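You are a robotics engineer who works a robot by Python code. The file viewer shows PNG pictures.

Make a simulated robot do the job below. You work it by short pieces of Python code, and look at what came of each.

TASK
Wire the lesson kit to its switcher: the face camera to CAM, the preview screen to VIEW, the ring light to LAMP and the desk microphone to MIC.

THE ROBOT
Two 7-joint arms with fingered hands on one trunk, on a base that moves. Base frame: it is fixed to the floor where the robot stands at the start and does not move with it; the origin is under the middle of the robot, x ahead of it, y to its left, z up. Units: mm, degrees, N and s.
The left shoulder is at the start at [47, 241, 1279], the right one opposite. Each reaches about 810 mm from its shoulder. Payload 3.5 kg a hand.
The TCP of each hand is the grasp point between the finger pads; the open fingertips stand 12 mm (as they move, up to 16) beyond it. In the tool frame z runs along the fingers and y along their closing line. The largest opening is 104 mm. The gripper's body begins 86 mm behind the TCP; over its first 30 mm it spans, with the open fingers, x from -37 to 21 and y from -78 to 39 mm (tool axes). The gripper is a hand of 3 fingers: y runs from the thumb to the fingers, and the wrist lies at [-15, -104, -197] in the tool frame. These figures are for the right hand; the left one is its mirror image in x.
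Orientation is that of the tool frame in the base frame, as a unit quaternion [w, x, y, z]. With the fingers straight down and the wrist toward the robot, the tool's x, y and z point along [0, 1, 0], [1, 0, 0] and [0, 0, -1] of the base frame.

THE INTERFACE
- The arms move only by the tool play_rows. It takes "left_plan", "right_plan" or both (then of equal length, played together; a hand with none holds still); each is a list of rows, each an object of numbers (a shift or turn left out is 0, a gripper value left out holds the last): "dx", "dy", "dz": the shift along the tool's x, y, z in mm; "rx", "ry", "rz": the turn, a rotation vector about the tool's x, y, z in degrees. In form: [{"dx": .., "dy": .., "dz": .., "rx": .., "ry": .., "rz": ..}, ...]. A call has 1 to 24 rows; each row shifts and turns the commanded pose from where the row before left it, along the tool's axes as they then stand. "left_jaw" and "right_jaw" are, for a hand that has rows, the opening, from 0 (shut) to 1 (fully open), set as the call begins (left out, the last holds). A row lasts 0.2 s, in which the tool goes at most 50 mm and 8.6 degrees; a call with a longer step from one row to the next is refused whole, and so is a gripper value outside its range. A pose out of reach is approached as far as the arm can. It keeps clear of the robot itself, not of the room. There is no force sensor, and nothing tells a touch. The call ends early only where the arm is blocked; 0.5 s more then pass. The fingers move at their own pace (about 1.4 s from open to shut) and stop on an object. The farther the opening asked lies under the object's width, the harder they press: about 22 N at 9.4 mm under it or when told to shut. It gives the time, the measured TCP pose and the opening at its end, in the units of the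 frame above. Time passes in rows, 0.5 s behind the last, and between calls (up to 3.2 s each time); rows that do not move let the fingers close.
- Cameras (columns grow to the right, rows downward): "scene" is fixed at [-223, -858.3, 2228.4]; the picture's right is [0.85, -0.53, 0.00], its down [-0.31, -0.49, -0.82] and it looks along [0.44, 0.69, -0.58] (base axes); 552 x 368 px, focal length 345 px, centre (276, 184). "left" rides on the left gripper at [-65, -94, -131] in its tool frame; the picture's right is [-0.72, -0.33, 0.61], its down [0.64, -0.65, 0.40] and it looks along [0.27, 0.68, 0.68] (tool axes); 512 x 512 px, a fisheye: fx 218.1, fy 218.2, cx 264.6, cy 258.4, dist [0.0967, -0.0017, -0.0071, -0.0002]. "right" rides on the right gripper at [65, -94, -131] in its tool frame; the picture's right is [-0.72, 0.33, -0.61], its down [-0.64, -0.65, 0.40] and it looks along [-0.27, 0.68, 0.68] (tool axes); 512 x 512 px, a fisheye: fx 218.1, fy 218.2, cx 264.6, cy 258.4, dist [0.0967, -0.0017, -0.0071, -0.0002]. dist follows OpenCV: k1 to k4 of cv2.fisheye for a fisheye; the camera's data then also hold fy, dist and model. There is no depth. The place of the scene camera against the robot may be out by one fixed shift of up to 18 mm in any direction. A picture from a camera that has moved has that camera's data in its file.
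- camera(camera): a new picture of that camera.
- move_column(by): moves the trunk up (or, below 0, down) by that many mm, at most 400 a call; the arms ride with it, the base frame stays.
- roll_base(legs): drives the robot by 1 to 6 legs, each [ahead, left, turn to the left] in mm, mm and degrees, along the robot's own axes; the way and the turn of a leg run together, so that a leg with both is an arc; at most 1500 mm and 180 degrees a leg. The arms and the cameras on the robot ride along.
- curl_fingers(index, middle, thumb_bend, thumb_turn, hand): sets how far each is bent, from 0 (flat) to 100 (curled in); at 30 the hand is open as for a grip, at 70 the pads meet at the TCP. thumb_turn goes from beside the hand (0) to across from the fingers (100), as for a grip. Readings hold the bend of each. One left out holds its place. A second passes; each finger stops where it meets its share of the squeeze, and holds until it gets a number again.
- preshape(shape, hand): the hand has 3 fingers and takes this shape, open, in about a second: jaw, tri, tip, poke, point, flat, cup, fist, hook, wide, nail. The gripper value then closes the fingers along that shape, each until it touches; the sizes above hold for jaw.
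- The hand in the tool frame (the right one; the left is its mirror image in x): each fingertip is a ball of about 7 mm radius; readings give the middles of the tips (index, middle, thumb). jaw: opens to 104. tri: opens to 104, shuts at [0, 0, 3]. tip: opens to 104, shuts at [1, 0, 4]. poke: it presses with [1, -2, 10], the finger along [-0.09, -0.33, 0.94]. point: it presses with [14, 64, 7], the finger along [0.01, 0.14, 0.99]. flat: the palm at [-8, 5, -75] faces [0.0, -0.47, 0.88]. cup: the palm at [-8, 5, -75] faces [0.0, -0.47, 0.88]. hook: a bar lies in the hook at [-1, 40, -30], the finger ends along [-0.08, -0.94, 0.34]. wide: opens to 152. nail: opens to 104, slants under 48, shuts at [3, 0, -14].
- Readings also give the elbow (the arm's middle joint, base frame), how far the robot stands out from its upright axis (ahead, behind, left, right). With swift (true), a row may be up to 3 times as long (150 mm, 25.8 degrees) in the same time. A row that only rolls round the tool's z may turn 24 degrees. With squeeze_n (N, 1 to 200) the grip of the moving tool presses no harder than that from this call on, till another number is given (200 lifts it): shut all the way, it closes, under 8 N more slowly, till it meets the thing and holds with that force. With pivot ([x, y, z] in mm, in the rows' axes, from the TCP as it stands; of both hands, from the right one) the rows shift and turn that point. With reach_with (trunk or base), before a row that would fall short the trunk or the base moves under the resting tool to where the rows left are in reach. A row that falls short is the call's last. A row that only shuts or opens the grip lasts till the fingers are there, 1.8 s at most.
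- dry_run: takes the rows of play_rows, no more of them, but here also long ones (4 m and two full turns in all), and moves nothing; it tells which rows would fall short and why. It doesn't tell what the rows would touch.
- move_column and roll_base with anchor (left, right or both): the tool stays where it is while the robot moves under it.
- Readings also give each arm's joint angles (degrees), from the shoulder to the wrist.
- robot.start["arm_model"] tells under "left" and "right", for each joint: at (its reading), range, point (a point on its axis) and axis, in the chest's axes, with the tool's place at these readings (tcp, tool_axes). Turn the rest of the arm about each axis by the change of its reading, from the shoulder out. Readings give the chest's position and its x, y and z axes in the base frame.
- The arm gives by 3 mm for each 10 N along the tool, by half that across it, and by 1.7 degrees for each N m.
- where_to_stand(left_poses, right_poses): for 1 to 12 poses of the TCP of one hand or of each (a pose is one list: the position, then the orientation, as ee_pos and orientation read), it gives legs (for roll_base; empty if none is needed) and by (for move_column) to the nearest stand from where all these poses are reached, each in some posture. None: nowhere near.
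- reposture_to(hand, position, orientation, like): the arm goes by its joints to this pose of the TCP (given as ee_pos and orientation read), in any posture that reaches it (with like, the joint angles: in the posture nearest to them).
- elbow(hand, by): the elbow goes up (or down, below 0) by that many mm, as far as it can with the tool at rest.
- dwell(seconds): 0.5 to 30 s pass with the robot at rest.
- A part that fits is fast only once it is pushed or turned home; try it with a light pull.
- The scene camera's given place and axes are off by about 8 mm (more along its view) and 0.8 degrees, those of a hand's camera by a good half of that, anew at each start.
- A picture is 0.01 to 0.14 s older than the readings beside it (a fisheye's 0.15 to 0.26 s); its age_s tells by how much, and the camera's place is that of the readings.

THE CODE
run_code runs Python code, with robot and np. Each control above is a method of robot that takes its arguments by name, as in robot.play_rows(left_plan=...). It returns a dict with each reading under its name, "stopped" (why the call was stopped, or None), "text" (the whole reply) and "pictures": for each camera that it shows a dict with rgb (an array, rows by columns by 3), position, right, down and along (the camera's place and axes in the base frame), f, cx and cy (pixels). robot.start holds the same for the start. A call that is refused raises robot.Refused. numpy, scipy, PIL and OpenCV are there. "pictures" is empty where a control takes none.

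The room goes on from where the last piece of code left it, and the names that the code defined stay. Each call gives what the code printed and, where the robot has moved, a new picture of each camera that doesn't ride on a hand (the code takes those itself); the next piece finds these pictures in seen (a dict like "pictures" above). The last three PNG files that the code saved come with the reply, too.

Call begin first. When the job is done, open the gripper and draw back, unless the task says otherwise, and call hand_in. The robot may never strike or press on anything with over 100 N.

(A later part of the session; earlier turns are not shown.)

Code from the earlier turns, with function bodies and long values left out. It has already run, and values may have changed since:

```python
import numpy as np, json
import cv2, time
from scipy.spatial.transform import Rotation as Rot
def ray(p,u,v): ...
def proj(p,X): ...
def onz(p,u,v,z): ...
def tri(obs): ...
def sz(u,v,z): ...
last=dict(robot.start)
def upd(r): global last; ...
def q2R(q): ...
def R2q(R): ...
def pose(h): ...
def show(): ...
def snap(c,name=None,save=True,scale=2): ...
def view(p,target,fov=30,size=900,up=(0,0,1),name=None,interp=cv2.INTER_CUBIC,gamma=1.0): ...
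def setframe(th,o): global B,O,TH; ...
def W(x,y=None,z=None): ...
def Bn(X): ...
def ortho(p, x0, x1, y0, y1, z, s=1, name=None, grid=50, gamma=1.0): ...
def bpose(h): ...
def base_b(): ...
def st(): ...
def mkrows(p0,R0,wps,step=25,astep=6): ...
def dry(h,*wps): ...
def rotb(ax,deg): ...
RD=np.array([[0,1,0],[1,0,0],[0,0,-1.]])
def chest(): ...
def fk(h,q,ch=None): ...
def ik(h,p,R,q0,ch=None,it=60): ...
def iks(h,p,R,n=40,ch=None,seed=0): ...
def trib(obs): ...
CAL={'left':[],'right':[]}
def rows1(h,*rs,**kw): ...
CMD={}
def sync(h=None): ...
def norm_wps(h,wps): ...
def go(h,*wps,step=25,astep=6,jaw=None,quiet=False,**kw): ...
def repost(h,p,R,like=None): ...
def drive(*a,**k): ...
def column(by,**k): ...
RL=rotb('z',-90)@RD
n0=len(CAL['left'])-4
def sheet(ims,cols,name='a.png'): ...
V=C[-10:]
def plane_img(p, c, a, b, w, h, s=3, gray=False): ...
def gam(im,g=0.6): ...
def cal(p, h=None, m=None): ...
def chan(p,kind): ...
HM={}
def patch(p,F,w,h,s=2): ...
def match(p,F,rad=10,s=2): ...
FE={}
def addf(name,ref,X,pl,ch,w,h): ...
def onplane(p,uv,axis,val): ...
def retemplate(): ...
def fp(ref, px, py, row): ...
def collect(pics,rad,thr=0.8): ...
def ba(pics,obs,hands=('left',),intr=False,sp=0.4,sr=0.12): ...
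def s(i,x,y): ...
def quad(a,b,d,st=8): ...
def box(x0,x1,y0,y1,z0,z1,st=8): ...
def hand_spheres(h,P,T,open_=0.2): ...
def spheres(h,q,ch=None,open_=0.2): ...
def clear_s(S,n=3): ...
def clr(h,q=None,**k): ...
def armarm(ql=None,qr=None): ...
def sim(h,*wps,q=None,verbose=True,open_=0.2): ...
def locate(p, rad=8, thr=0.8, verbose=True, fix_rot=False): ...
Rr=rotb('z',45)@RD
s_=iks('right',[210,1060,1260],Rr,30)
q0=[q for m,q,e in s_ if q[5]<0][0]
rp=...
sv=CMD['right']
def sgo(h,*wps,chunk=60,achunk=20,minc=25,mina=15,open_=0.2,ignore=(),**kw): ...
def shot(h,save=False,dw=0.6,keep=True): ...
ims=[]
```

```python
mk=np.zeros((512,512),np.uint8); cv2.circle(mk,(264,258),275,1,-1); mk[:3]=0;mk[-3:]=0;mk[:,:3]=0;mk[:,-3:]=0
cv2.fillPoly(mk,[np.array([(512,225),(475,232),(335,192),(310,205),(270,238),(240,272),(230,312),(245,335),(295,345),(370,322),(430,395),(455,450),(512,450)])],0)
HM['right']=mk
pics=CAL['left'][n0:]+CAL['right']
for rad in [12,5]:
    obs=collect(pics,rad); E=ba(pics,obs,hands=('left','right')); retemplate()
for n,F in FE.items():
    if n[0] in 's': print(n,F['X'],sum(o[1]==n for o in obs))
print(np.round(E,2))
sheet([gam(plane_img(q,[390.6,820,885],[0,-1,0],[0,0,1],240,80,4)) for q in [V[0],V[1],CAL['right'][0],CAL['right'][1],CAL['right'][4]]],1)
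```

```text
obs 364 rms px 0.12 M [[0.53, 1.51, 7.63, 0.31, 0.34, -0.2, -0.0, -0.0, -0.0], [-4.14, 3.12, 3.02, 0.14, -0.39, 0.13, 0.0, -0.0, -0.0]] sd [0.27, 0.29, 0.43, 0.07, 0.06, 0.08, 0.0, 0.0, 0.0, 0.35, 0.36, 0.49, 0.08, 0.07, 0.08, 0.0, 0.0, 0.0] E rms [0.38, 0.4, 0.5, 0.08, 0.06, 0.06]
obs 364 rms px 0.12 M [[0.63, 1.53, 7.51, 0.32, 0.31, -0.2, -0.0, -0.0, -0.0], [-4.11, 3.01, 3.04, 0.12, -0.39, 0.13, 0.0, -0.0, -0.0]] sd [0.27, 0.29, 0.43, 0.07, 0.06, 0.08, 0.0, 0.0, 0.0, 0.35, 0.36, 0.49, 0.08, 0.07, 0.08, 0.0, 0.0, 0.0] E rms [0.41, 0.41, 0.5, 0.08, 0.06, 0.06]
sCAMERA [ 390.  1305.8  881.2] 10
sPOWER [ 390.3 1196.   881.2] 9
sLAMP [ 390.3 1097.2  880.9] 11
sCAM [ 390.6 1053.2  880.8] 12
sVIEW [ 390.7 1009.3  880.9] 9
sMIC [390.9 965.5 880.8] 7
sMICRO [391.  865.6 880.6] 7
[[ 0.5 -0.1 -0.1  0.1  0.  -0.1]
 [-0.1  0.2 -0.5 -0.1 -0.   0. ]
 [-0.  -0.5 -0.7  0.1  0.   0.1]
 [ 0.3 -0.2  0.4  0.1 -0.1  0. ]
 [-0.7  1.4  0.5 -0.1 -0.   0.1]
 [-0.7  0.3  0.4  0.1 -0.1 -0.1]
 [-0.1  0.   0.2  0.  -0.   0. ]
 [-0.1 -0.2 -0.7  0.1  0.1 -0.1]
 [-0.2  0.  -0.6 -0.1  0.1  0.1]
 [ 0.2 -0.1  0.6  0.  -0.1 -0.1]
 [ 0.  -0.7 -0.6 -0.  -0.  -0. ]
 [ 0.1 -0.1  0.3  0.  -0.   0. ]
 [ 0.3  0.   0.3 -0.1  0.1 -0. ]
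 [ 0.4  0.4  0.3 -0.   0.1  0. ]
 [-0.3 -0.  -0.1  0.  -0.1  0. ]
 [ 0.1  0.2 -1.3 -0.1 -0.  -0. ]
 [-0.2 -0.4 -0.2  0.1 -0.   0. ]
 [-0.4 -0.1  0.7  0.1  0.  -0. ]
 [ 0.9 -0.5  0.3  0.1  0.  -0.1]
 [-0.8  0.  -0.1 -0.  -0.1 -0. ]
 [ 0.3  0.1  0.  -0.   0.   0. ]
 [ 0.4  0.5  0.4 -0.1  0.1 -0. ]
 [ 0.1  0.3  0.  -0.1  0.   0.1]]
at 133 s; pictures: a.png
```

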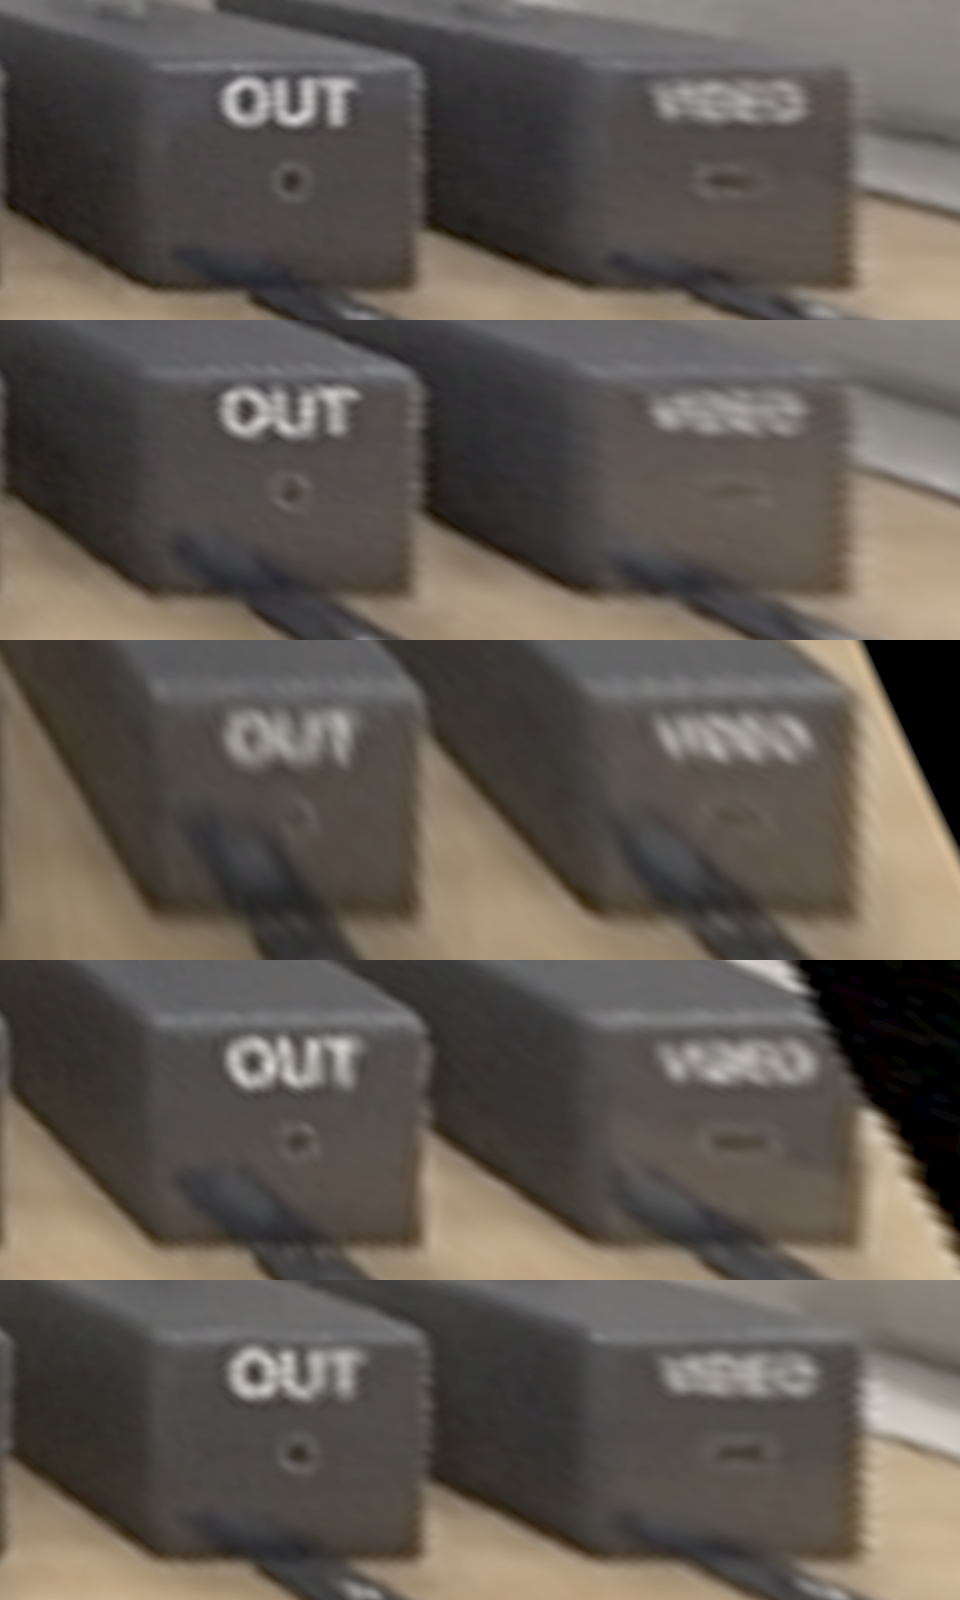

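```python
def reloc(p,**k):
    r=locate(p,verbose=False,**k)
    if r is None: return p
    q=dict(p); q.update(r[1]); q['shift']=r[0]; return q
PL=[reloc(p,rad=4) for p in pics]
SOCK={}
ims=[]
for n in ['sCAMERA','sPOWER','sLAMP','sCAM','sVIEW','sMIC','sMICRO']:
    F=FE[n]; acc=0;ws=0
    for p in PL:
        m=match(p,F,3)
        if not m or m[1]<0.8: continue
        d=Bn(p['position'])-F['X']; w=(-d[0]/np.linalg.norm(d))**4/np.linalg.norm(d)**2
        acc=acc+w*plane_img(p,F['X'],[0,-1,0],[0,0,1],24,14,15,gray=True);ws+=w
    A=(acc/ws).astype(np.float32)
    T=A[::-1,::-1][30:-30,30:-30].copy(); r=cv2.matchTemplate(A,T,cv2.TM_CCOEFF_NORMED); _,sc,_,(x,y)=cv2.minMaxLoc(r)
    SOCK[n[1:]]=F['X']+np.array([0,-(x-30)/30,-(y-30)/30]); print(n,np.round(SOCK[n[1:]],2).tolist(),round(sc,2))
    ims.append(np.clip((A-A.min())/(A.max()-A.min())*255,0,255).astype(np.uint8))
    cx,cy=180+(x-30)//2,105+(y-30)//2
    pr=A[cy-5:cy+5].mean(0);pc=A[:,cx-5:cx+5].mean(1)
    print('   rim peaks w',(cx+pr[cx:].argmax()-pr[:cx].argmax())/15,'h',(cy+pc[cy:].argmax()-pc[:cy].argmax())/15)
sheet(ims,3)
```

```text
sCAMERA [390.0, 1305.8, 881.11] 0.98
   rim peaks w 15.933333333333334 h 6.4
sPOWER [390.28, 1196.12, 881.14] 0.99
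   rim peaks w 7.066666666666666 h 7.0
sLAMP [390.33, 1097.34, 881.13] 0.98
   rim peaks w 7.066666666666666 h 7.133333333333334
sCAM [390.62, 1053.33, 880.99] 0.99
   rim peaks w 16.066666666666666 h 6.4
sVIEW [390.74, 1009.23, 880.94] 0.99
   rim peaks w 15.933333333333334 h 6.4
sMIC [390.93, 965.09, 880.94] 0.92
   rim peaks w 8.0 h 7.933333333333334
sMICRO [390.99, 865.56, 880.79] 0.92
   rim peaks w 7.933333333333334 h 7.733333333333333
at 133 s; pictures: a.png
```

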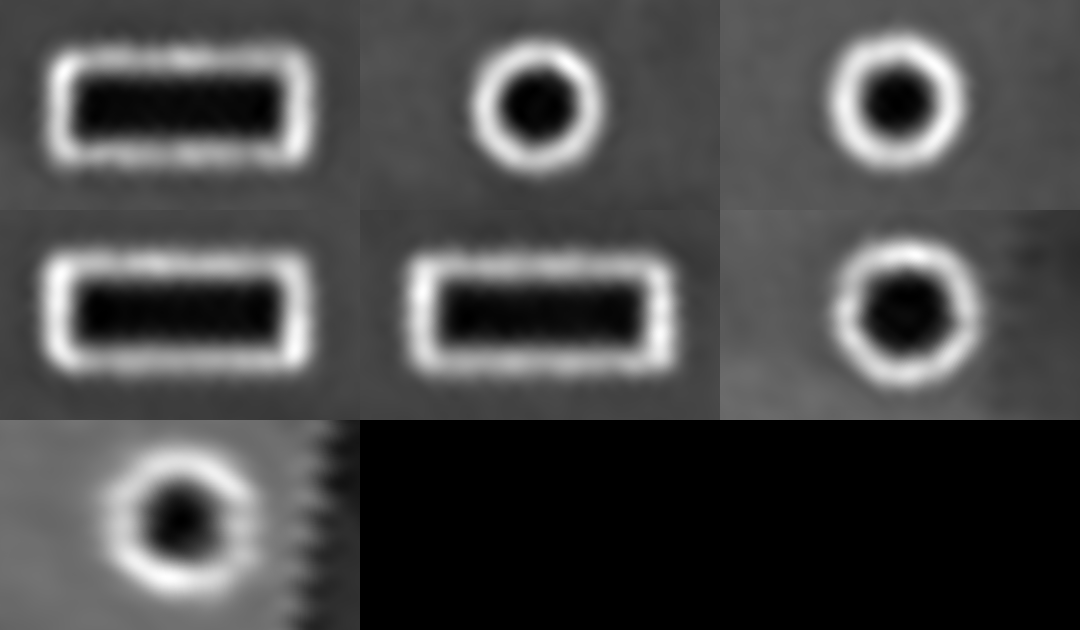

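```python
ROBS=rotb('z',25)@rotb('y',-25)@RD
sgo('right',([270,1070,1020],ROBS))
sim('left',([200,1330,1030],rotb('z',-60)@RD),([220,1220,1020],RL))
sgo('left',([200,1330,1030],rotb('z',-60)@RD),([220,1220,1020],RL))
print(armarm())
ims=[];ims2=[]
for sh in ['jaw','tri','tip','nail']:
    upd(robot.preshape(shape=sh,hand='left'))
    rows1('left',{},left_jaw=0.13); rows1('left',{},{},{},{})
    print(sh,last['left_width'],last['left_bend'],last['left_fingertips'])
    a=shot('right',keep=False); b=shot('left',keep=False,dw=0)
    ims.append(view(a,W(bpose('left')[0]+[0,0,15]),35,450)['rgb']); ims2.append(view(b,W(bpose('left')[0]+[0,0,15]),35,450)['rgb'])
sheet(ims+ims2,4)
```

```text
right at [ 270.6 1070.1 1019.6] err [ 0.6  0.1 -0.4] w 16.0 q [44.8, 24.9, -78.3, 110.6, -7.9, -61.8, 67.2] min clear (69, 'card', 'palm')
[ 200. 1330. 1030.] ok q [93, 74, -117, 113, 100, -32, -33] margin 30 clear (142, 'camhead', 'finger') arms (207, 'knuckle', 'knuckle')
[ 220. 1220. 1020.] ok q [87, 50, -111, 100, 116, -41, -59] margin 36 clear (133, 'camhead', 'palm') arms (95, 'knuckle', 'knuckle')
left at [ 202.1 1431.8 1044.6] err [2.1 1.8 1.3] [ 0.1 -0.1  0. ] w 15.6 q [93.6, 88.9, -115.6, 118.8, 64.6, -33.3, 20.6]
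left at [ 221.3 1218.9 1018.3] err [ 1.3 -1.1 -1.7] w 15.6 q [86.2, 50.3, -108.5, 100.1, 115.1, -42.5, -58.2] min clear (131, 'camhead', 'palm')
(93, 'knuckle', 'knuckle')
jaw 12.8 [65.0, 65.0, 65.0, 100.0] [[-4.9, 13.7, 4.5], [10.7, 13.7, 4.3], [-0.3, -14.4, 2.1]]
tri 14.0 [65.0, 64.0, 65.0, 100.0] [[-9.2, 13.2, 4.3], [9.4, 13.4, 3.9], [-0.1, -15.6, 3.4]]
tip 11.5 [64.0, 93.0, 65.0, 100.0] [[-0.6, 13.6, 4.3], [9.6, -4.1, -47.4], [0.6, -14.3, 2.2]]
nail 13.1 [73.0, 93.0, 50.0, 100.0] [[-2.4, 13.8, -12.4], [9.1, -3.7, -47.0], [-2.0, -14.1, -15.2]]
at 159 s; pictures: scene, a.png
```

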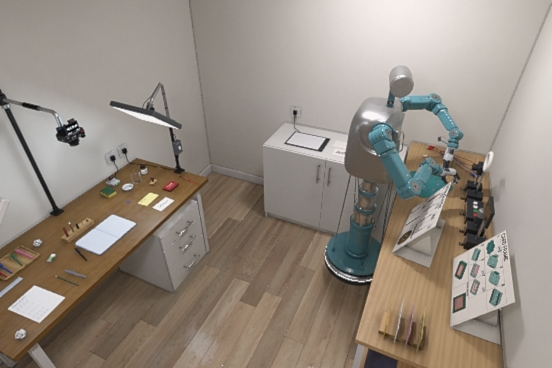

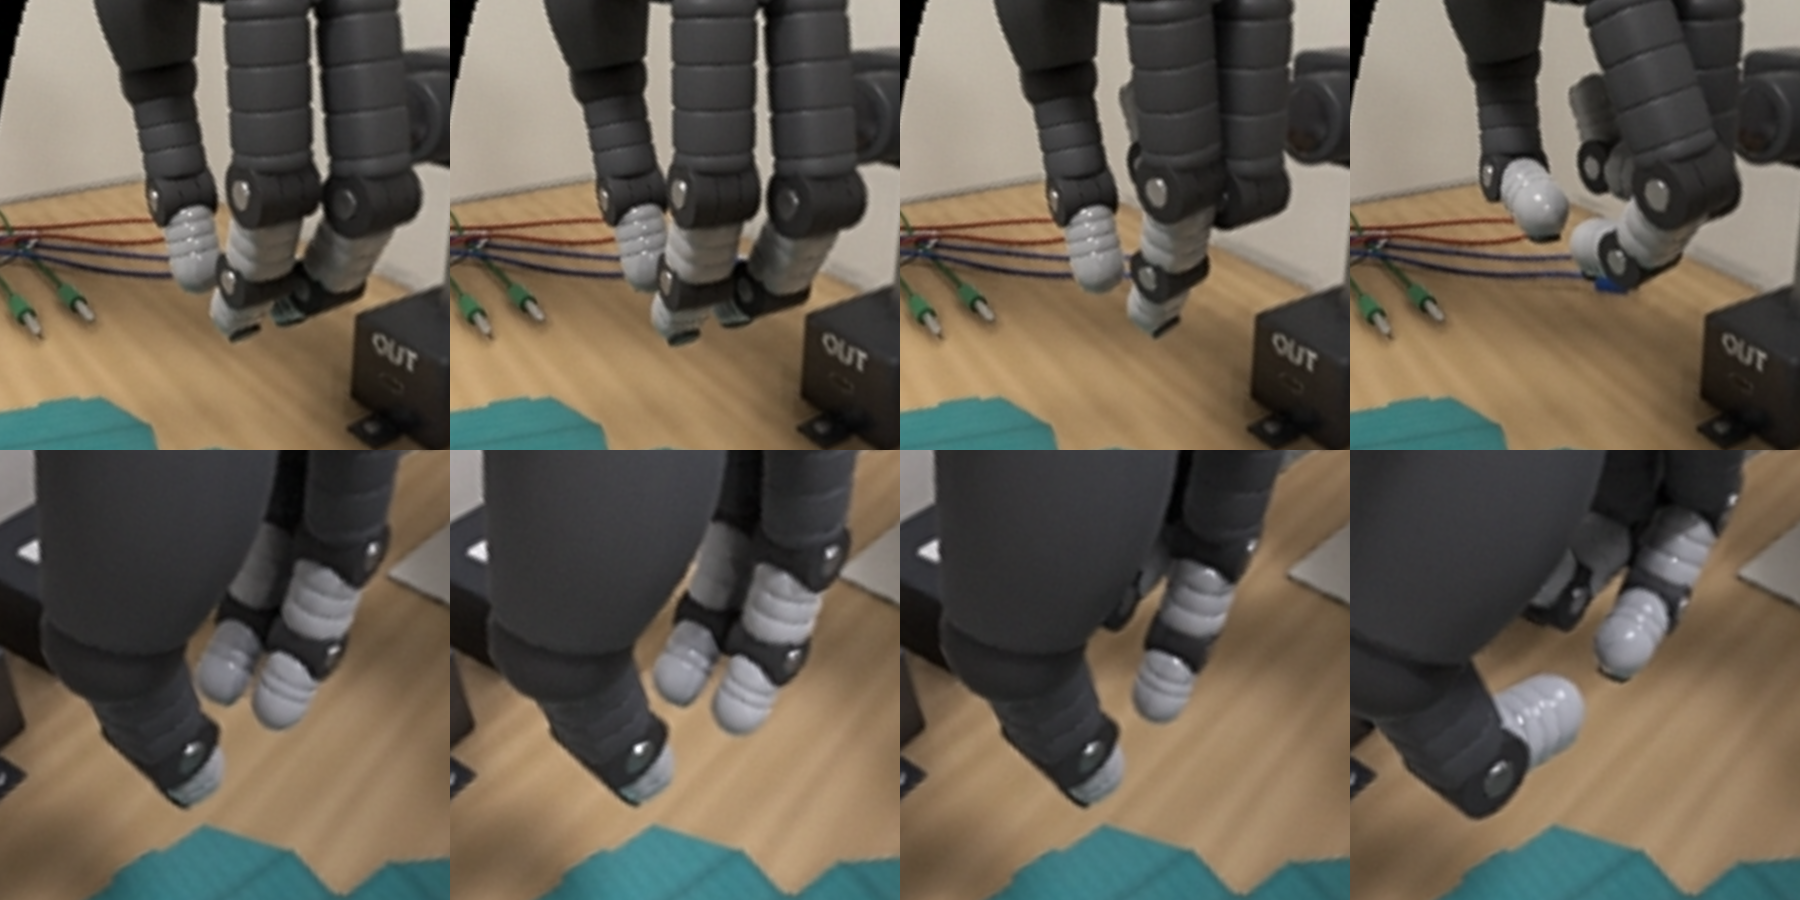

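```python
upd(robot.preshape(shape='jaw',hand='left')); rows1('left',{},left_jaw=0.35)
def RG(psi,phi=0,roll=0): return rotb('z',psi)@rotb('x',roll)@rotb('y',-phi)@RL
sgo('left',([220,1350,1020],RG(45)),([250,1500,980],RG(90)))
sgo('left',([300,1600,930],RG(90)))
a=shot('left')
sgo('left',([190,1660,930],RG(110)))
b=shot('left')
ortho(a,200,340,1480,1640,858,6,'a.png',20)
ortho(b,70,210,1540,1700,858,6,'b.png',20)
```

```text
left at [ 252.  1501.7  980. ] err [2.  1.7 0. ] w 36.6 q [83.5, 78.6, -115.6, 99.6, 48.7, -26.3, 49.7] min clear (117, 'camhead', 'knuckle')
left at [ 302.4 1602.1  927.8] err [ 2.4  2.1 -2.2] [ 0.1 -0.   0.2] w 36.6 q [67.6, 65.3, -104.9, 59.3, 118.8, -16.9, -23.6]
left at [ 302.4 1602.1  927.8] err [ 2.4  2.1 -2.2] w 36.6 q [67.6, 65.3, -104.9, 59.3, 118.8, -16.9, -23.6] min clear (89, 'table', 'finger')
left at [ 192.2 1661.   932.8] err [2.2 1.  2.8] [ 0.1 -0.1 -0.1] w 36.6 q [70.0, 83.6, -113.8, 79.8, 52.1, -11.5, 55.1]
left at [ 192.2 1661.   932.8] err [2.2 1.  2.8] w 36.6 q [70.0, 83.6, -113.8, 79.8, 52.1, -11.5, 55.1] min clear (90, 'table', 'finger')
at 174 s; pictures: scene, a.png, b.png
```

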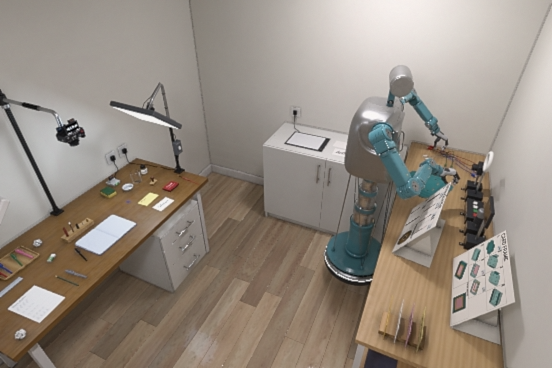

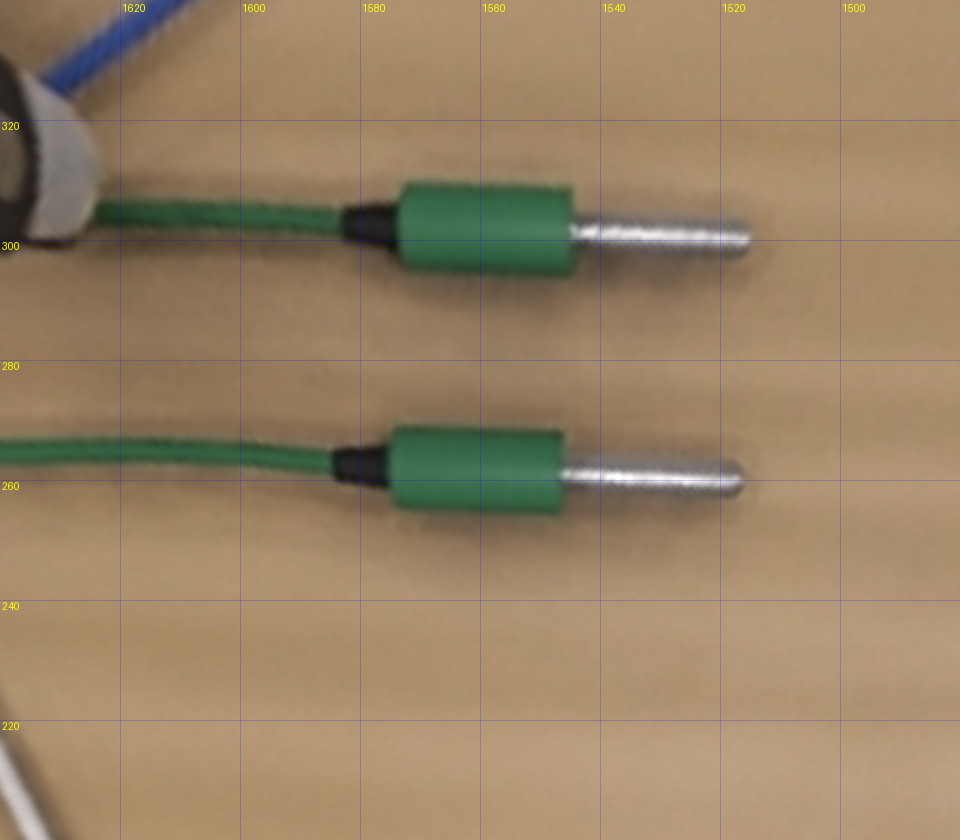

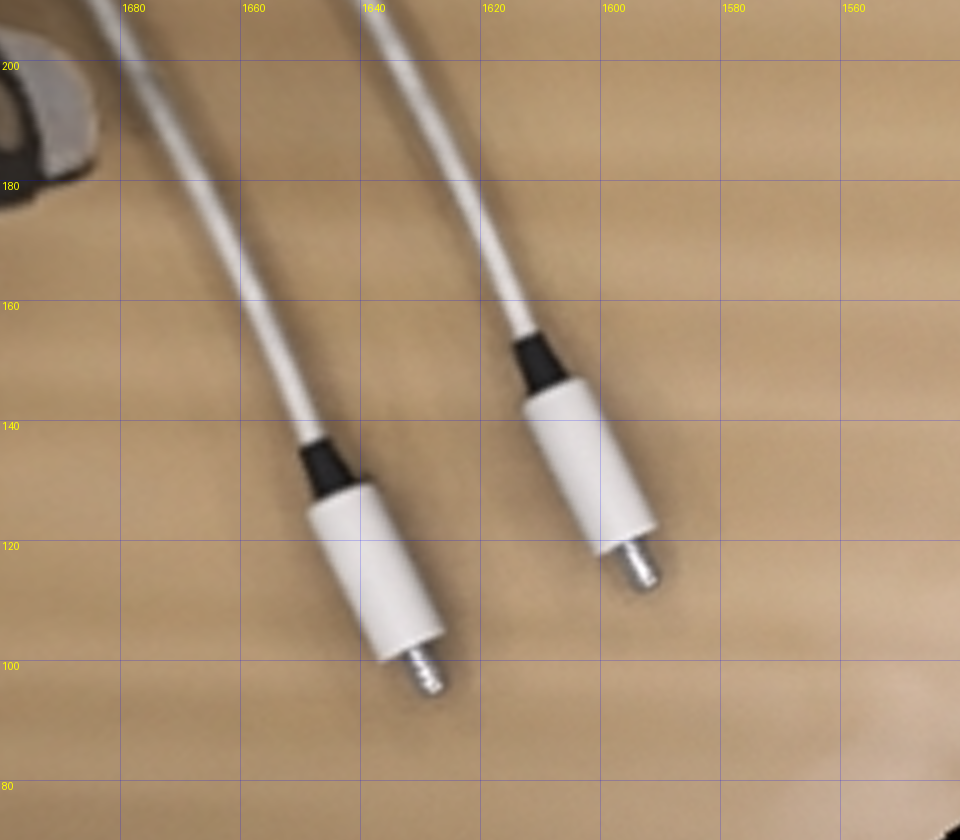

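```python
def nudge(h,d=(0,0,0),rv=(0,0,0),n=1,track=False,**kw):
    # shift d and turn rv (deg) in bench axes; track: the nominal command follows
    p,R=CMD[h]; R1=Rot.from_rotvec(np.radians(rv)).as_matrix()@R; p1=p+np.array(d,float)
    rows=[]
    st_=max(np.linalg.norm(d)/n,1e-6)*1.0001; as_=max(np.linalg.norm(rv)/n,1e-6)*1.0001
    rows=mkrows(p,R,[(p1,R1)],st_,as_)
    r=upd(robot.play_rows(**{h+'_plan':rows},**kw))
    if r.get('stopped'): sync(h)
    elif track: CMD[h]=(p1,R1)
    return r
def perr(h):
    p,R=bpose(h); return CMD[h][0]-p, np.degrees(Rot.from_matrix(CMD[h][1]@R.T).as_rotvec())
def fine(h,tol=0.6,it=4,gain=0.8,verbose=True):
    for i in range(it):
        e,a=perr(h)
        if np.abs(e).max()<tol and np.abs(a).max()<0.4: break
        nudge(h,e*gain,a*gain)
    e,a=perr(h)
    if verbose: print('fine',h,bpose(h)[0],'res',-e,-a,'its',i)
def jaw(h,mm,n=3,**kw):
    r=rows1(h,*([{}]*n),**{h+'_jaw':float(np.clip(mm/104,0,1))},**kw); return r
jaw('left',26)
sgo('left',([200,1520,900],RD),([200,1500,872],RD),ignore=('table',)); fine('left')
for z in [868,866,865,864,863,862,861,860,859]:
    go('left',([200,1500,z],RD),quiet=True); print(z,bpose('left')[0],perr('left')[1],last['left_fingertips'])
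go('left',([200,1500,890],RD))
```

```text
left at [ 195.2 1614.3  923. ] err [1.8 0.9 3. ] [ 0.3 -0.1 -0. ] w 26.9 q [64.7, 83.1, -108.7, 86.3, 36.5, -13.3, 65.8]
left at [ 200.9 1499.8  872.6] err [ 0.9 -0.2  0.6] w 26.9 q [48.9, 74.1, -97.0, 92.9, 9.3, -19.0, 82.9] min clear (156, 'cab', 'cam')
fine left [ 200.6 1501.4  871.8] res [ 0.6  1.4 -0.2] [-0.1 -0.2 -0.2] its 3
868 [ 201.5 1501.   869.1] [0.  0.1 0.2] [[-6.0, 19.9, 3.7], [10.9, 19.9, 3.9], [0.2, -21.6, 3.4]]
866 [ 201.8 1501.3  866.4] [0.1 0.2 0.2] [[-6.0, 19.9, 3.7], [10.9, 19.9, 3.9], [0.2, -21.6, 3.4]]
865 [ 200.1 1500.   866.4] [0.  0.1 0.2] [[-6.0, 19.9, 3.7], [10.9, 19.9, 3.9], [0.2, -21.6, 3.4]]
864 [ 200.5 1502.   865.4] [0.  0.1 0.2] [[-6.0, 19.9, 3.7], [10.9, 19.9, 3.9], [0.2, -21.6, 3.4]]
left at [ 200.7 1502.   865.4] err [0.7 2.  2.4] [-0.  -0.1 -0.2] w 26.9 q [46.8, 73.0, -95.6, 90.5, 7.3, -17.2, 84.3]
863 [ 200.7 1502.   865.4] [0.  0.1 0.2] [[-6.0, 19.9, 3.7], [10.9, 19.9, 3.9], [0.2, -21.6, 3.4]]
862 [ 201.3 1501.2  862. ] [0.  0.1 0.2] [[-6.0, 19.9, 3.7], [10.9, 19.9, 3.9], [0.2, -21.6, 3.4]]
861 [ 201.4 1500.9  862. ] [-0.1  0.1  0.2] [[-6.0, 19.9, 3.7], [10.9, 19.9, 3.9], [0.2, -21.6, 3.4]]
860 [ 201.3 1500.6  861.7] [0.  0.1 0.2] [[-6.0, 19.9, 3.7], [10.9, 19.9, 3.9], [1.2, -20.5, 3.1]]
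left at [ 202.3 1501.8  862.5] err [2.3 1.8 3.5] [ 0.  -0.3 -0.2] w 24.4 q [46.6, 72.5, -95.4, 89.9, 7.2, -17.2, 84.4]
859 [ 202.3 1501.8  862.5] [-0.   0.3  0.2] [[-6.7, 18.6, 4.3], [10.9, 19.9, 3.9], [-0.2, -20.9, 2.7]]
left at [ 201.1 1501.8  889.9] err [ 1.1  1.8 -0.1] [ 0.1 -0.1 -0.2] w 26.5 q [51.8, 76.4, -98.1, 95.6, 14.1, -19.2, 78.2]
at 187 s; pictures: scene
```

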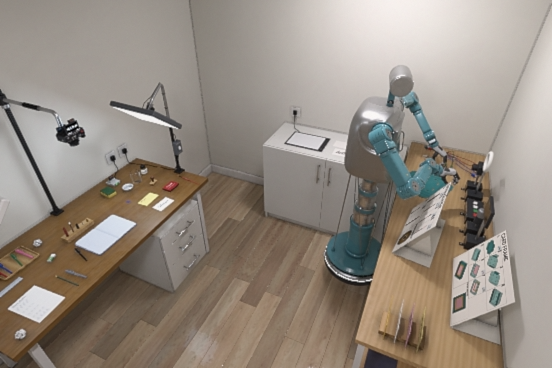

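```python
jaw('left',15)
sgo('left',([230,1400,930],RG(60)),([300,1250,920],RG(30,15)),ignore=('table',))
def vpose(q,**k):
    # tool pose from the picture's place in the map
    r=locate(q,verbose=False,rad=4,**k)
    if r is None: return None
    c=r[1]; h=q['hand']
    Rc=np.array([c['right'],c['down'],c['along']]).T
    Rt=Rc@CAMR[h].T; return Bn(c['position']-Rt@CAMP[h]),B.T@Rt
CAMP={};CAMR={}
for h in CAL:
    CAMP[h]=np.mean([q['R'].T@(q['position']-q['tcp']) for q in CAL[h]],0)
    CAMR[h]=Rot.from_matrix([q['R'].T@np.array([q['right'],q['down'],q['along']]).T for q in CAL[h]]).mean().as_matrix()
    print(h,np.round(CAMP[h],2).tolist(),np.round(np.std([q['R'].T@(q['position']-q['tcp']) for q in CAL[h]],0),2).tolist())
p0=CMD['left'][0].copy();cum=np.zeros(3)
for d in [[0,0,0]]+[[0,0,-.5]]*5+[[0,0,.5]]*5+[[0,.5,0]]*4+[[0,-.5,0]]*4:
    nudge('left',d); cum+=d; q=shot('left',keep=False,dw=0.5); v=vpose(q)
    print(cum,'read',bpose('left')[0]-p0,'seen',np.round(v[0]-p0,2).tolist(),last['left_joint angles'])
```

```text
left at [ 278.8 1298.8  925.5] err [ 2.1 -1.2  2.2] [ 0.1 -0.1 -0.2] w 14.6 q [82.3, 51.8, -124.3, 96.9, 36.3, -14.6, 33.9]
left at [ 299.8 1251.2  920.5] err [-0.2  1.2  0.5] w 14.6 q [82.5, 42.3, -125.1, 92.1, 35.5, -14.3, 30.1] min clear (71, 'boxes', 'finger')
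left [-64.19, -91.52, -123.25] [0.83, 0.75, 0.9]
right [60.67, -91.16, -127.89] [0.76, 0.64, 0.63]
[0. 0. 0.] read [-0.2  1.   0.5] seen [0.17, 0.6, 1.36] [82.4, 42.4, -125.0, 92.2, 35.5, -14.3, 30.2]
[ 0.   0.  -0.5] read [-0.1  1.   0.5] seen [0.18, 0.7, 1.4] [82.4, 42.4, -125.0, 92.2, 35.5, -14.3, 30.2]
[ 0.  0. -1.] read [0.9 0.4 0.6] seen [1.08, 0.38, 0.97] [82.5, 42.2, -125.1, 91.9, 35.6, -14.1, 30.1]
[ 0.   0.  -1.5] read [ 0.4 -0.3 -0.5] seen [1.03, 0.38, 0.01] [82.2, 42.1, -125.0, 91.7, 35.5, -14.1, 30.1]
[ 0.  0. -2.] read [ 0.4 -0.3 -0.5] seen [1.03, 0.38, 0.01] [82.2, 42.1, -125.0, 91.7, 35.5, -14.1, 30.1]
[ 0.   0.  -2.5] read [ 1.5 -0.8 -1.8] seen [1.43, -0.52, -0.91] [82.0, 41.9, -124.9, 91.5, 35.5, -14.1, 30.2]
[ 0.  0. -2.] read [-0.1 -0.3 -2.1] seen [0.99, 0.32, -1.02] [82.0, 42.1, -124.9, 91.6, 35.4, -14.0, 30.1]
[ 0.   0.  -1.5] read [-0.1 -0.3 -2.1] seen [1.01, 0.36, -0.96] [82.0, 42.1, -124.9, 91.6, 35.4, -14.0, 30.1]
[ 0.  0. -1.] read [ 0.5  0.6 -0.1] seen [1.03, 0.38, -0.12] [82.2, 42.2, -125.0, 91.7, 35.5, -14.1, 30.1]
[ 0.   0.  -0.5] read [-0.1  2.2  0. ] seen [0.82, 0.8, 0.58] [82.3, 42.3, -125.0, 91.9, 35.6, -14.1, 30.1]
[0. 0. 0.] read [-0.1  2.1 -0.1] seen [0.79, 0.7, 0.55] [82.3, 42.3, -125.0, 91.9, 35.6, -14.1, 30.1]
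[0.  0.5 0. ] read [1.7 0.4 0.5] seen [1.7, 1.13, 0.57] [82.5, 42.1, -125.2, 91.6, 35.8, -13.9, 30.0]
[0. 1. 0.] read [0.5 2.  0.7] seen [1.24, 1.95, 0.61] [82.5, 42.3, -125.3, 91.7, 35.8, -13.8, 29.9]
[0.  1.5 0. ] read [0.5 2.  0.7] seen [1.37, 2.17, 0.54] [82.5, 42.3, -125.3, 91.7, 35.8, -13.8, 29.9]
[0. 2. 0.] read [0.5 2.  0.7] seen [1.35, 2.14, 0.53] [82.5, 42.3, -125.3, 91.7, 35.8, -13.8, 29.9]
[0.  1.5 0. ] read [-0.3  1.7  1.9] seen [1.32, 2.09, 1.52] [82.7, 42.3, -125.4, 91.9, 35.9, -13.9, 29.9]
[0. 1. 0.] read [-0.4  0.6  1.6] seen [0.28, 1.69, 1.53] [82.5, 42.5, -125.1, 92.1, 35.7, -14.1, 30.0]
[0.  0.5 0. ] read [1.7 0.5 0.8] seen [0.79, 0.95, 1.53] [82.5, 42.3, -125.1, 92.0, 35.7, -14.2, 30.0]
[0. 0. 0.] read [1.6 0.6 0.8] seen [0.76, 0.77, 1.49] [82.5, 42.3, -125.1, 92.0, 35.7, -14.2, 30.0]
at 210 s; pictures: scene
```

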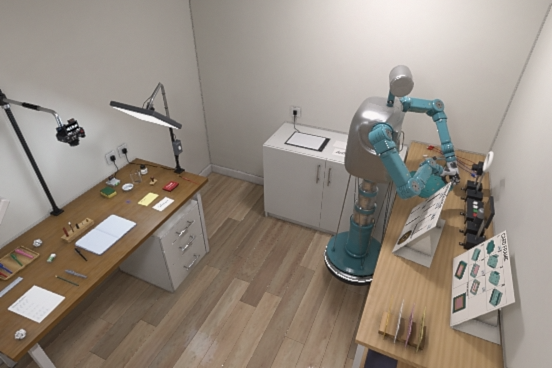

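```python
jaw('left',27)
sgo('left',([250,1400,950],RG(60)),([261.8,1558,900],RG(88)),ignore=('table',)); 
go('left',([261.8,1558,880],RG(88))); fine('left',tol=1.0,it=2)
go('left',([261.8,1558,863.5],RG(88)),step=6)
a=shot('left',keep=False)
jaw('left',0,n=6); print(last['left_width'],last['left_fingertips'],last['left_bend'])
b=shot('left',keep=False)
go('left',([261.8,1555,890],RG(88)),step=6)
c=shot('left',keep=False); print(last['left_width'],last['left_fingertips'])
sheet([view(q,W(Bn(q['tcp'])),35,500)['rgb'] for q in (a,b,c)],3)
r=shot('right',keep=False); view(r,W(250,1620,880),45,900,name='b.png')
```

```text
left at [ 268.2 1352.5  938.9] err [ 1.6  2.5 -1.1] [-0.4 -0.2  0.1] w 25.0 q [87.9, 58.8, -129.8, 97.8, 46.3, -11.1, 32.9]
left at [ 263.8 1557.5  901.1] err [ 2.  -0.5  1.1] w 25.0 q [75.6, 69.1, -121.8, 75.7, 80.8, -5.6, 18.6] min clear (65, 'camhead', 'knuckle')
left at [ 262.3 1557.1  882.7] err [ 0.5 -0.9  2.7] [-0.3 -0.  -0.2] w 25.0 q [69.0, 65.7, -118.5, 70.3, 95.4, -3.0, 4.2]
fine left [ 262.4 1559.8  880.5] res [0.6 1.8 0.5] [0.1 0.2 0. ] its 1
left at [ 261.2 1558.6  864.8] err [-0.6  0.6  1.3] [0.1 0.1 0. ] w 25.5 q [60.7, 64.5, -109.1, 66.7, 100.5, -4.1, -4.0]
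8.4 [[-7.0, 9.7, 4.4], [9.8, 10.7, 3.5], [-0.5, -10.2, 2.0]] [68.0, 67.0, 67.0, 100.0]
left at [ 261.6 1557.8  891.8] err [-0.2  2.8  1.8] [-0.1  0.1  0. ] w 8.3 q [69.1, 67.4, -116.2, 72.6, 80.1, -5.5, 18.2]
8.3 [[-6.9, 10.1, 2.3], [9.9, 11.0, 3.1], [0.2, -11.3, 1.9]]
at 227 s; pictures: scene, a.png, b.png
```

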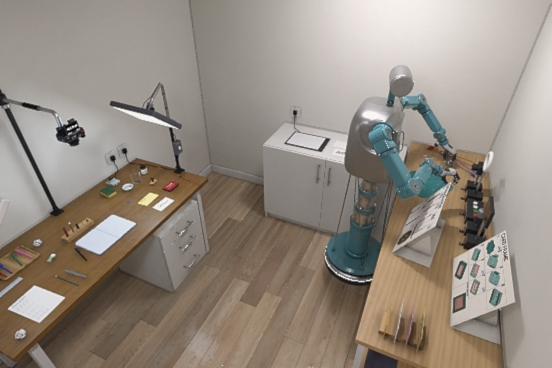

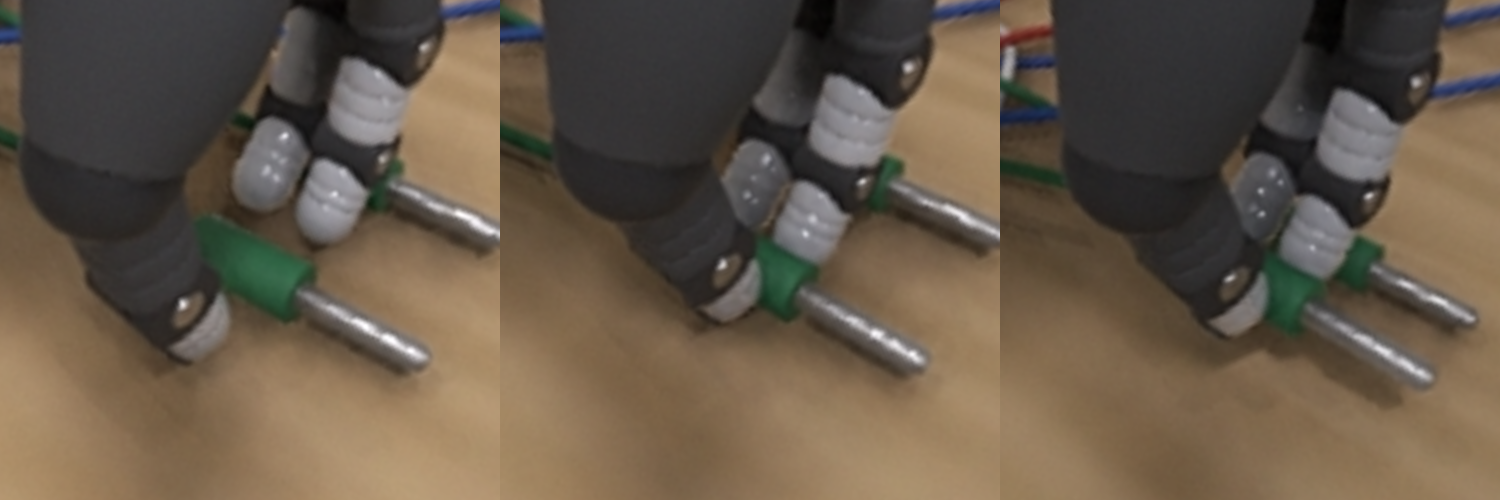

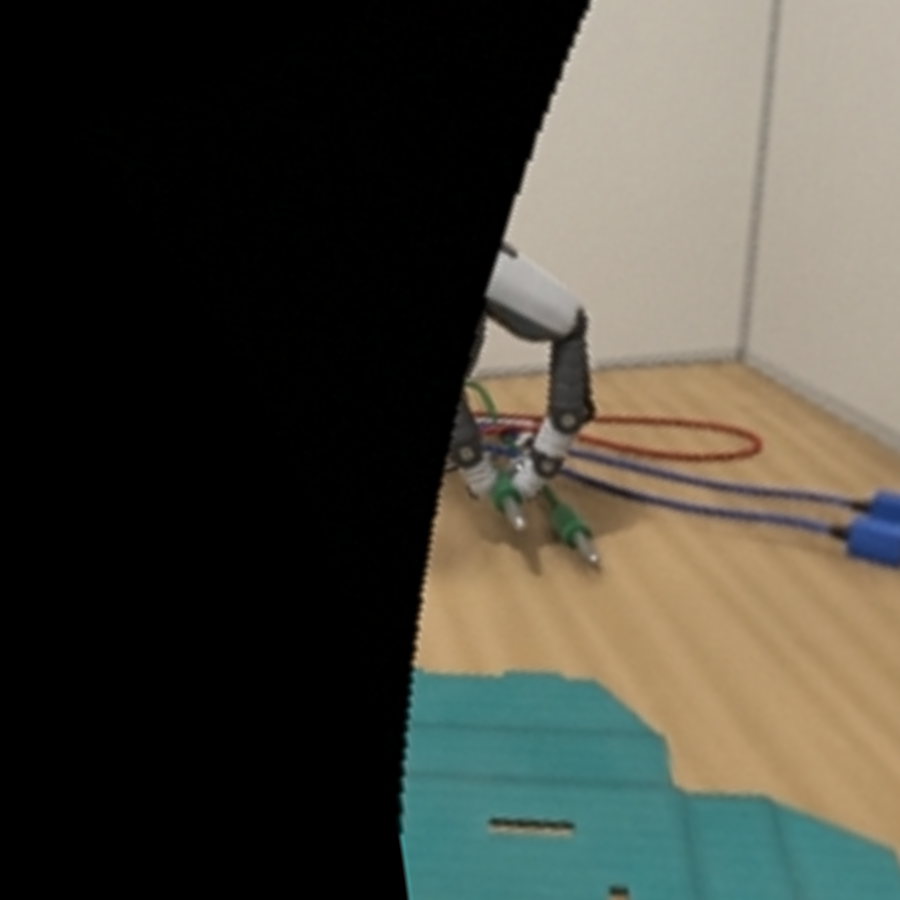

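```python
ROBS2=rotb('z',65)@rotb('y',-15)@RD
sgo('right',([270,1170,1060],ROBS2))
ims=[]
def look(t=(250,1620,920),fov=60,size=700):
    r=shot('right',keep=False); return view(r,W(t),fov,size)['rgb']
ims.append(look())
go('left',([258,1510,910],RG(88)),step=10); ims.append(look()); print(last['left_width'])
go('left',([255,1470,940],RG(88)),step=10); ims.append(look()); print(last['left_width'])
a=shot('left',keep=False); ims.append(view(a,W(Bn(a['tcp'])),35,700)['rgb'])
sheet(ims,2)
```

```text
right at [ 270.3 1169.3 1058.9] err [ 0.3 -0.7 -1.1] w 16.0 q [75.7, 14.6, -94.5, 89.9, 55.5, -31.6, 23.6] min clear (80, 'card', 'roll')
left at [ 259.2 1511.1  909.4] err [ 1.2  1.1 -0.6] [ 0.1 -0.   0. ] w 6.3 q [57.9, 71.3, -96.1, 85.7, 46.6, -18.1, 45.4]
6.3
left at [ 254.4 1471.   938.7] err [-0.6  1.  -1.3] [ 0.1 -0.   0. ] w 5.9 q [57.2, 73.7, -91.1, 97.5, 38.9, -27.9, 53.5]
0.0
at 236 s; pictures: scene, a.png
```

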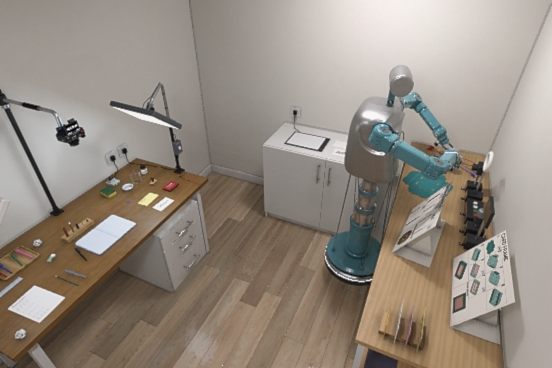

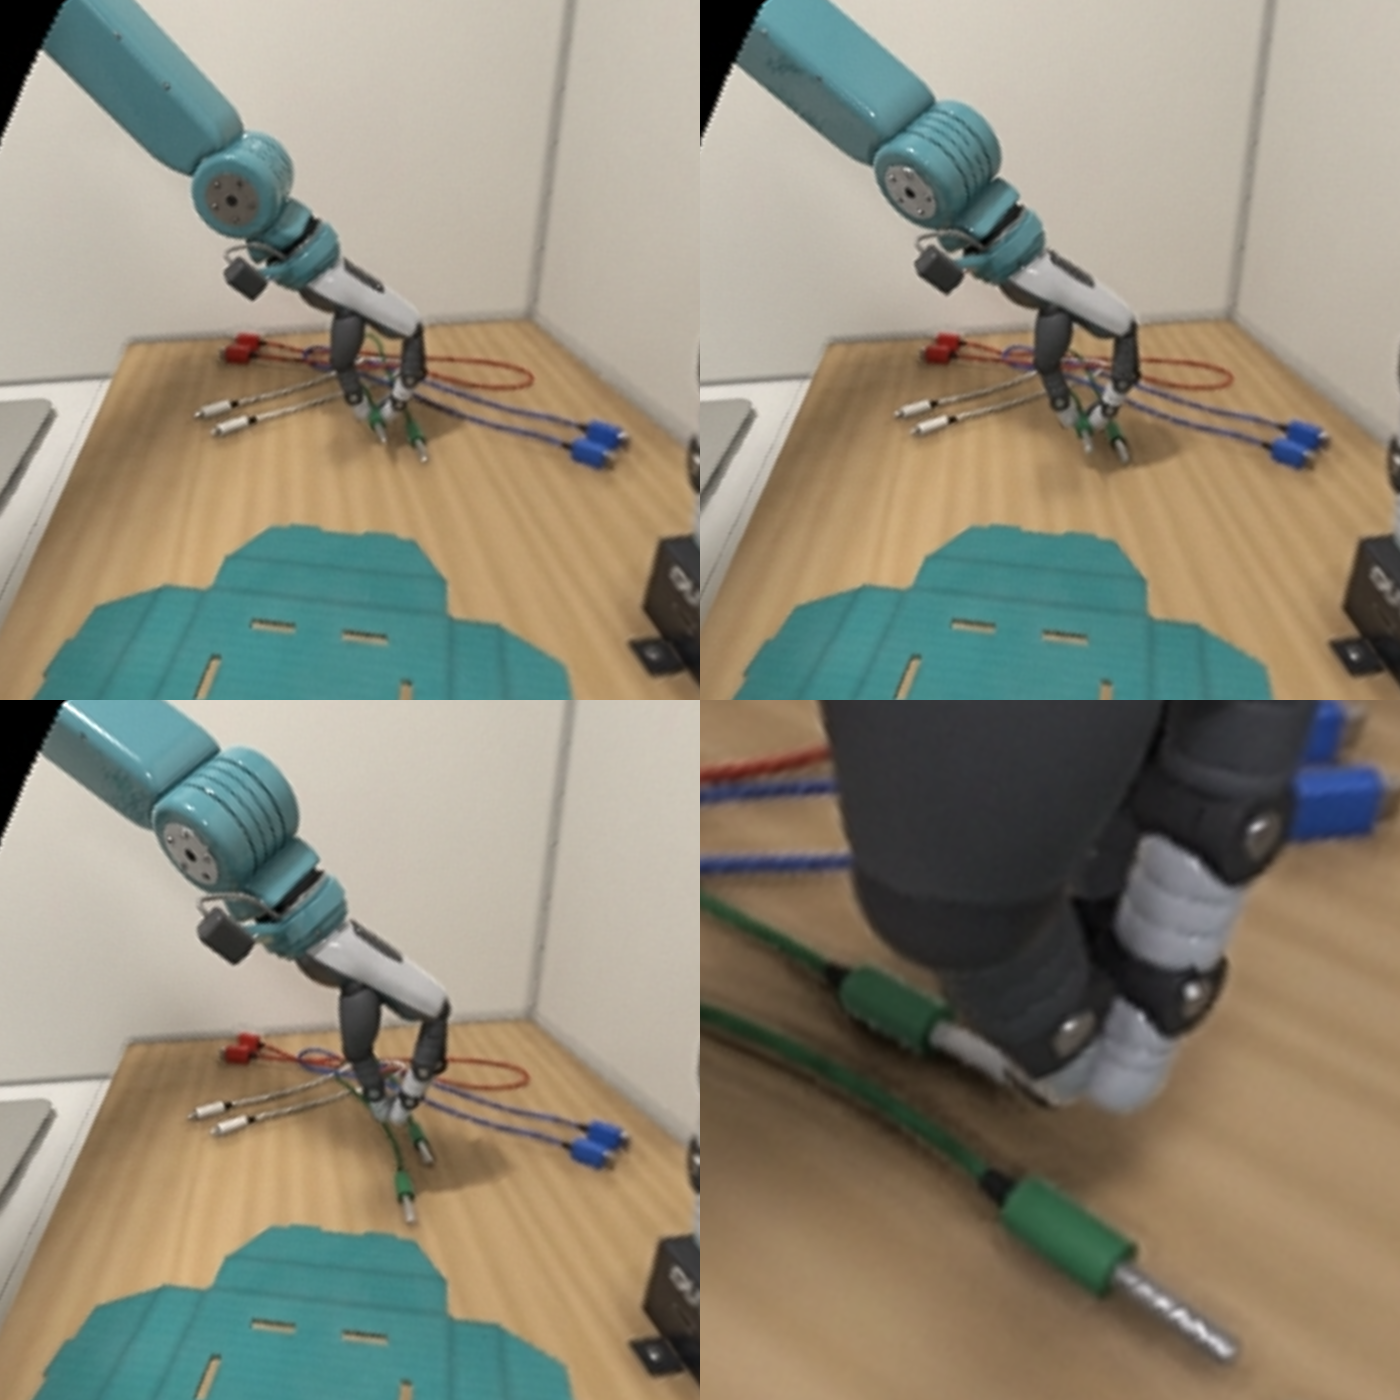

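```python
jaw('left',27)
sgo('left',([290,1530,935],RG(90)),ignore=('table',))
a=shot('left',keep=False,save=True)
ortho(a,190,330,1420,1580,857,6,'a.png',20)
```

```text
left at [ 288.9 1530.7  933. ] err [-1.1  0.7 -2. ] w 26.8 q [66.6, 70.0, -100.5, 80.6, 64.0, -19.6, 31.2] min clear (174, 'camhead', 'knuckle')
at 239 s; pictures: scene, left.png, a.png
```

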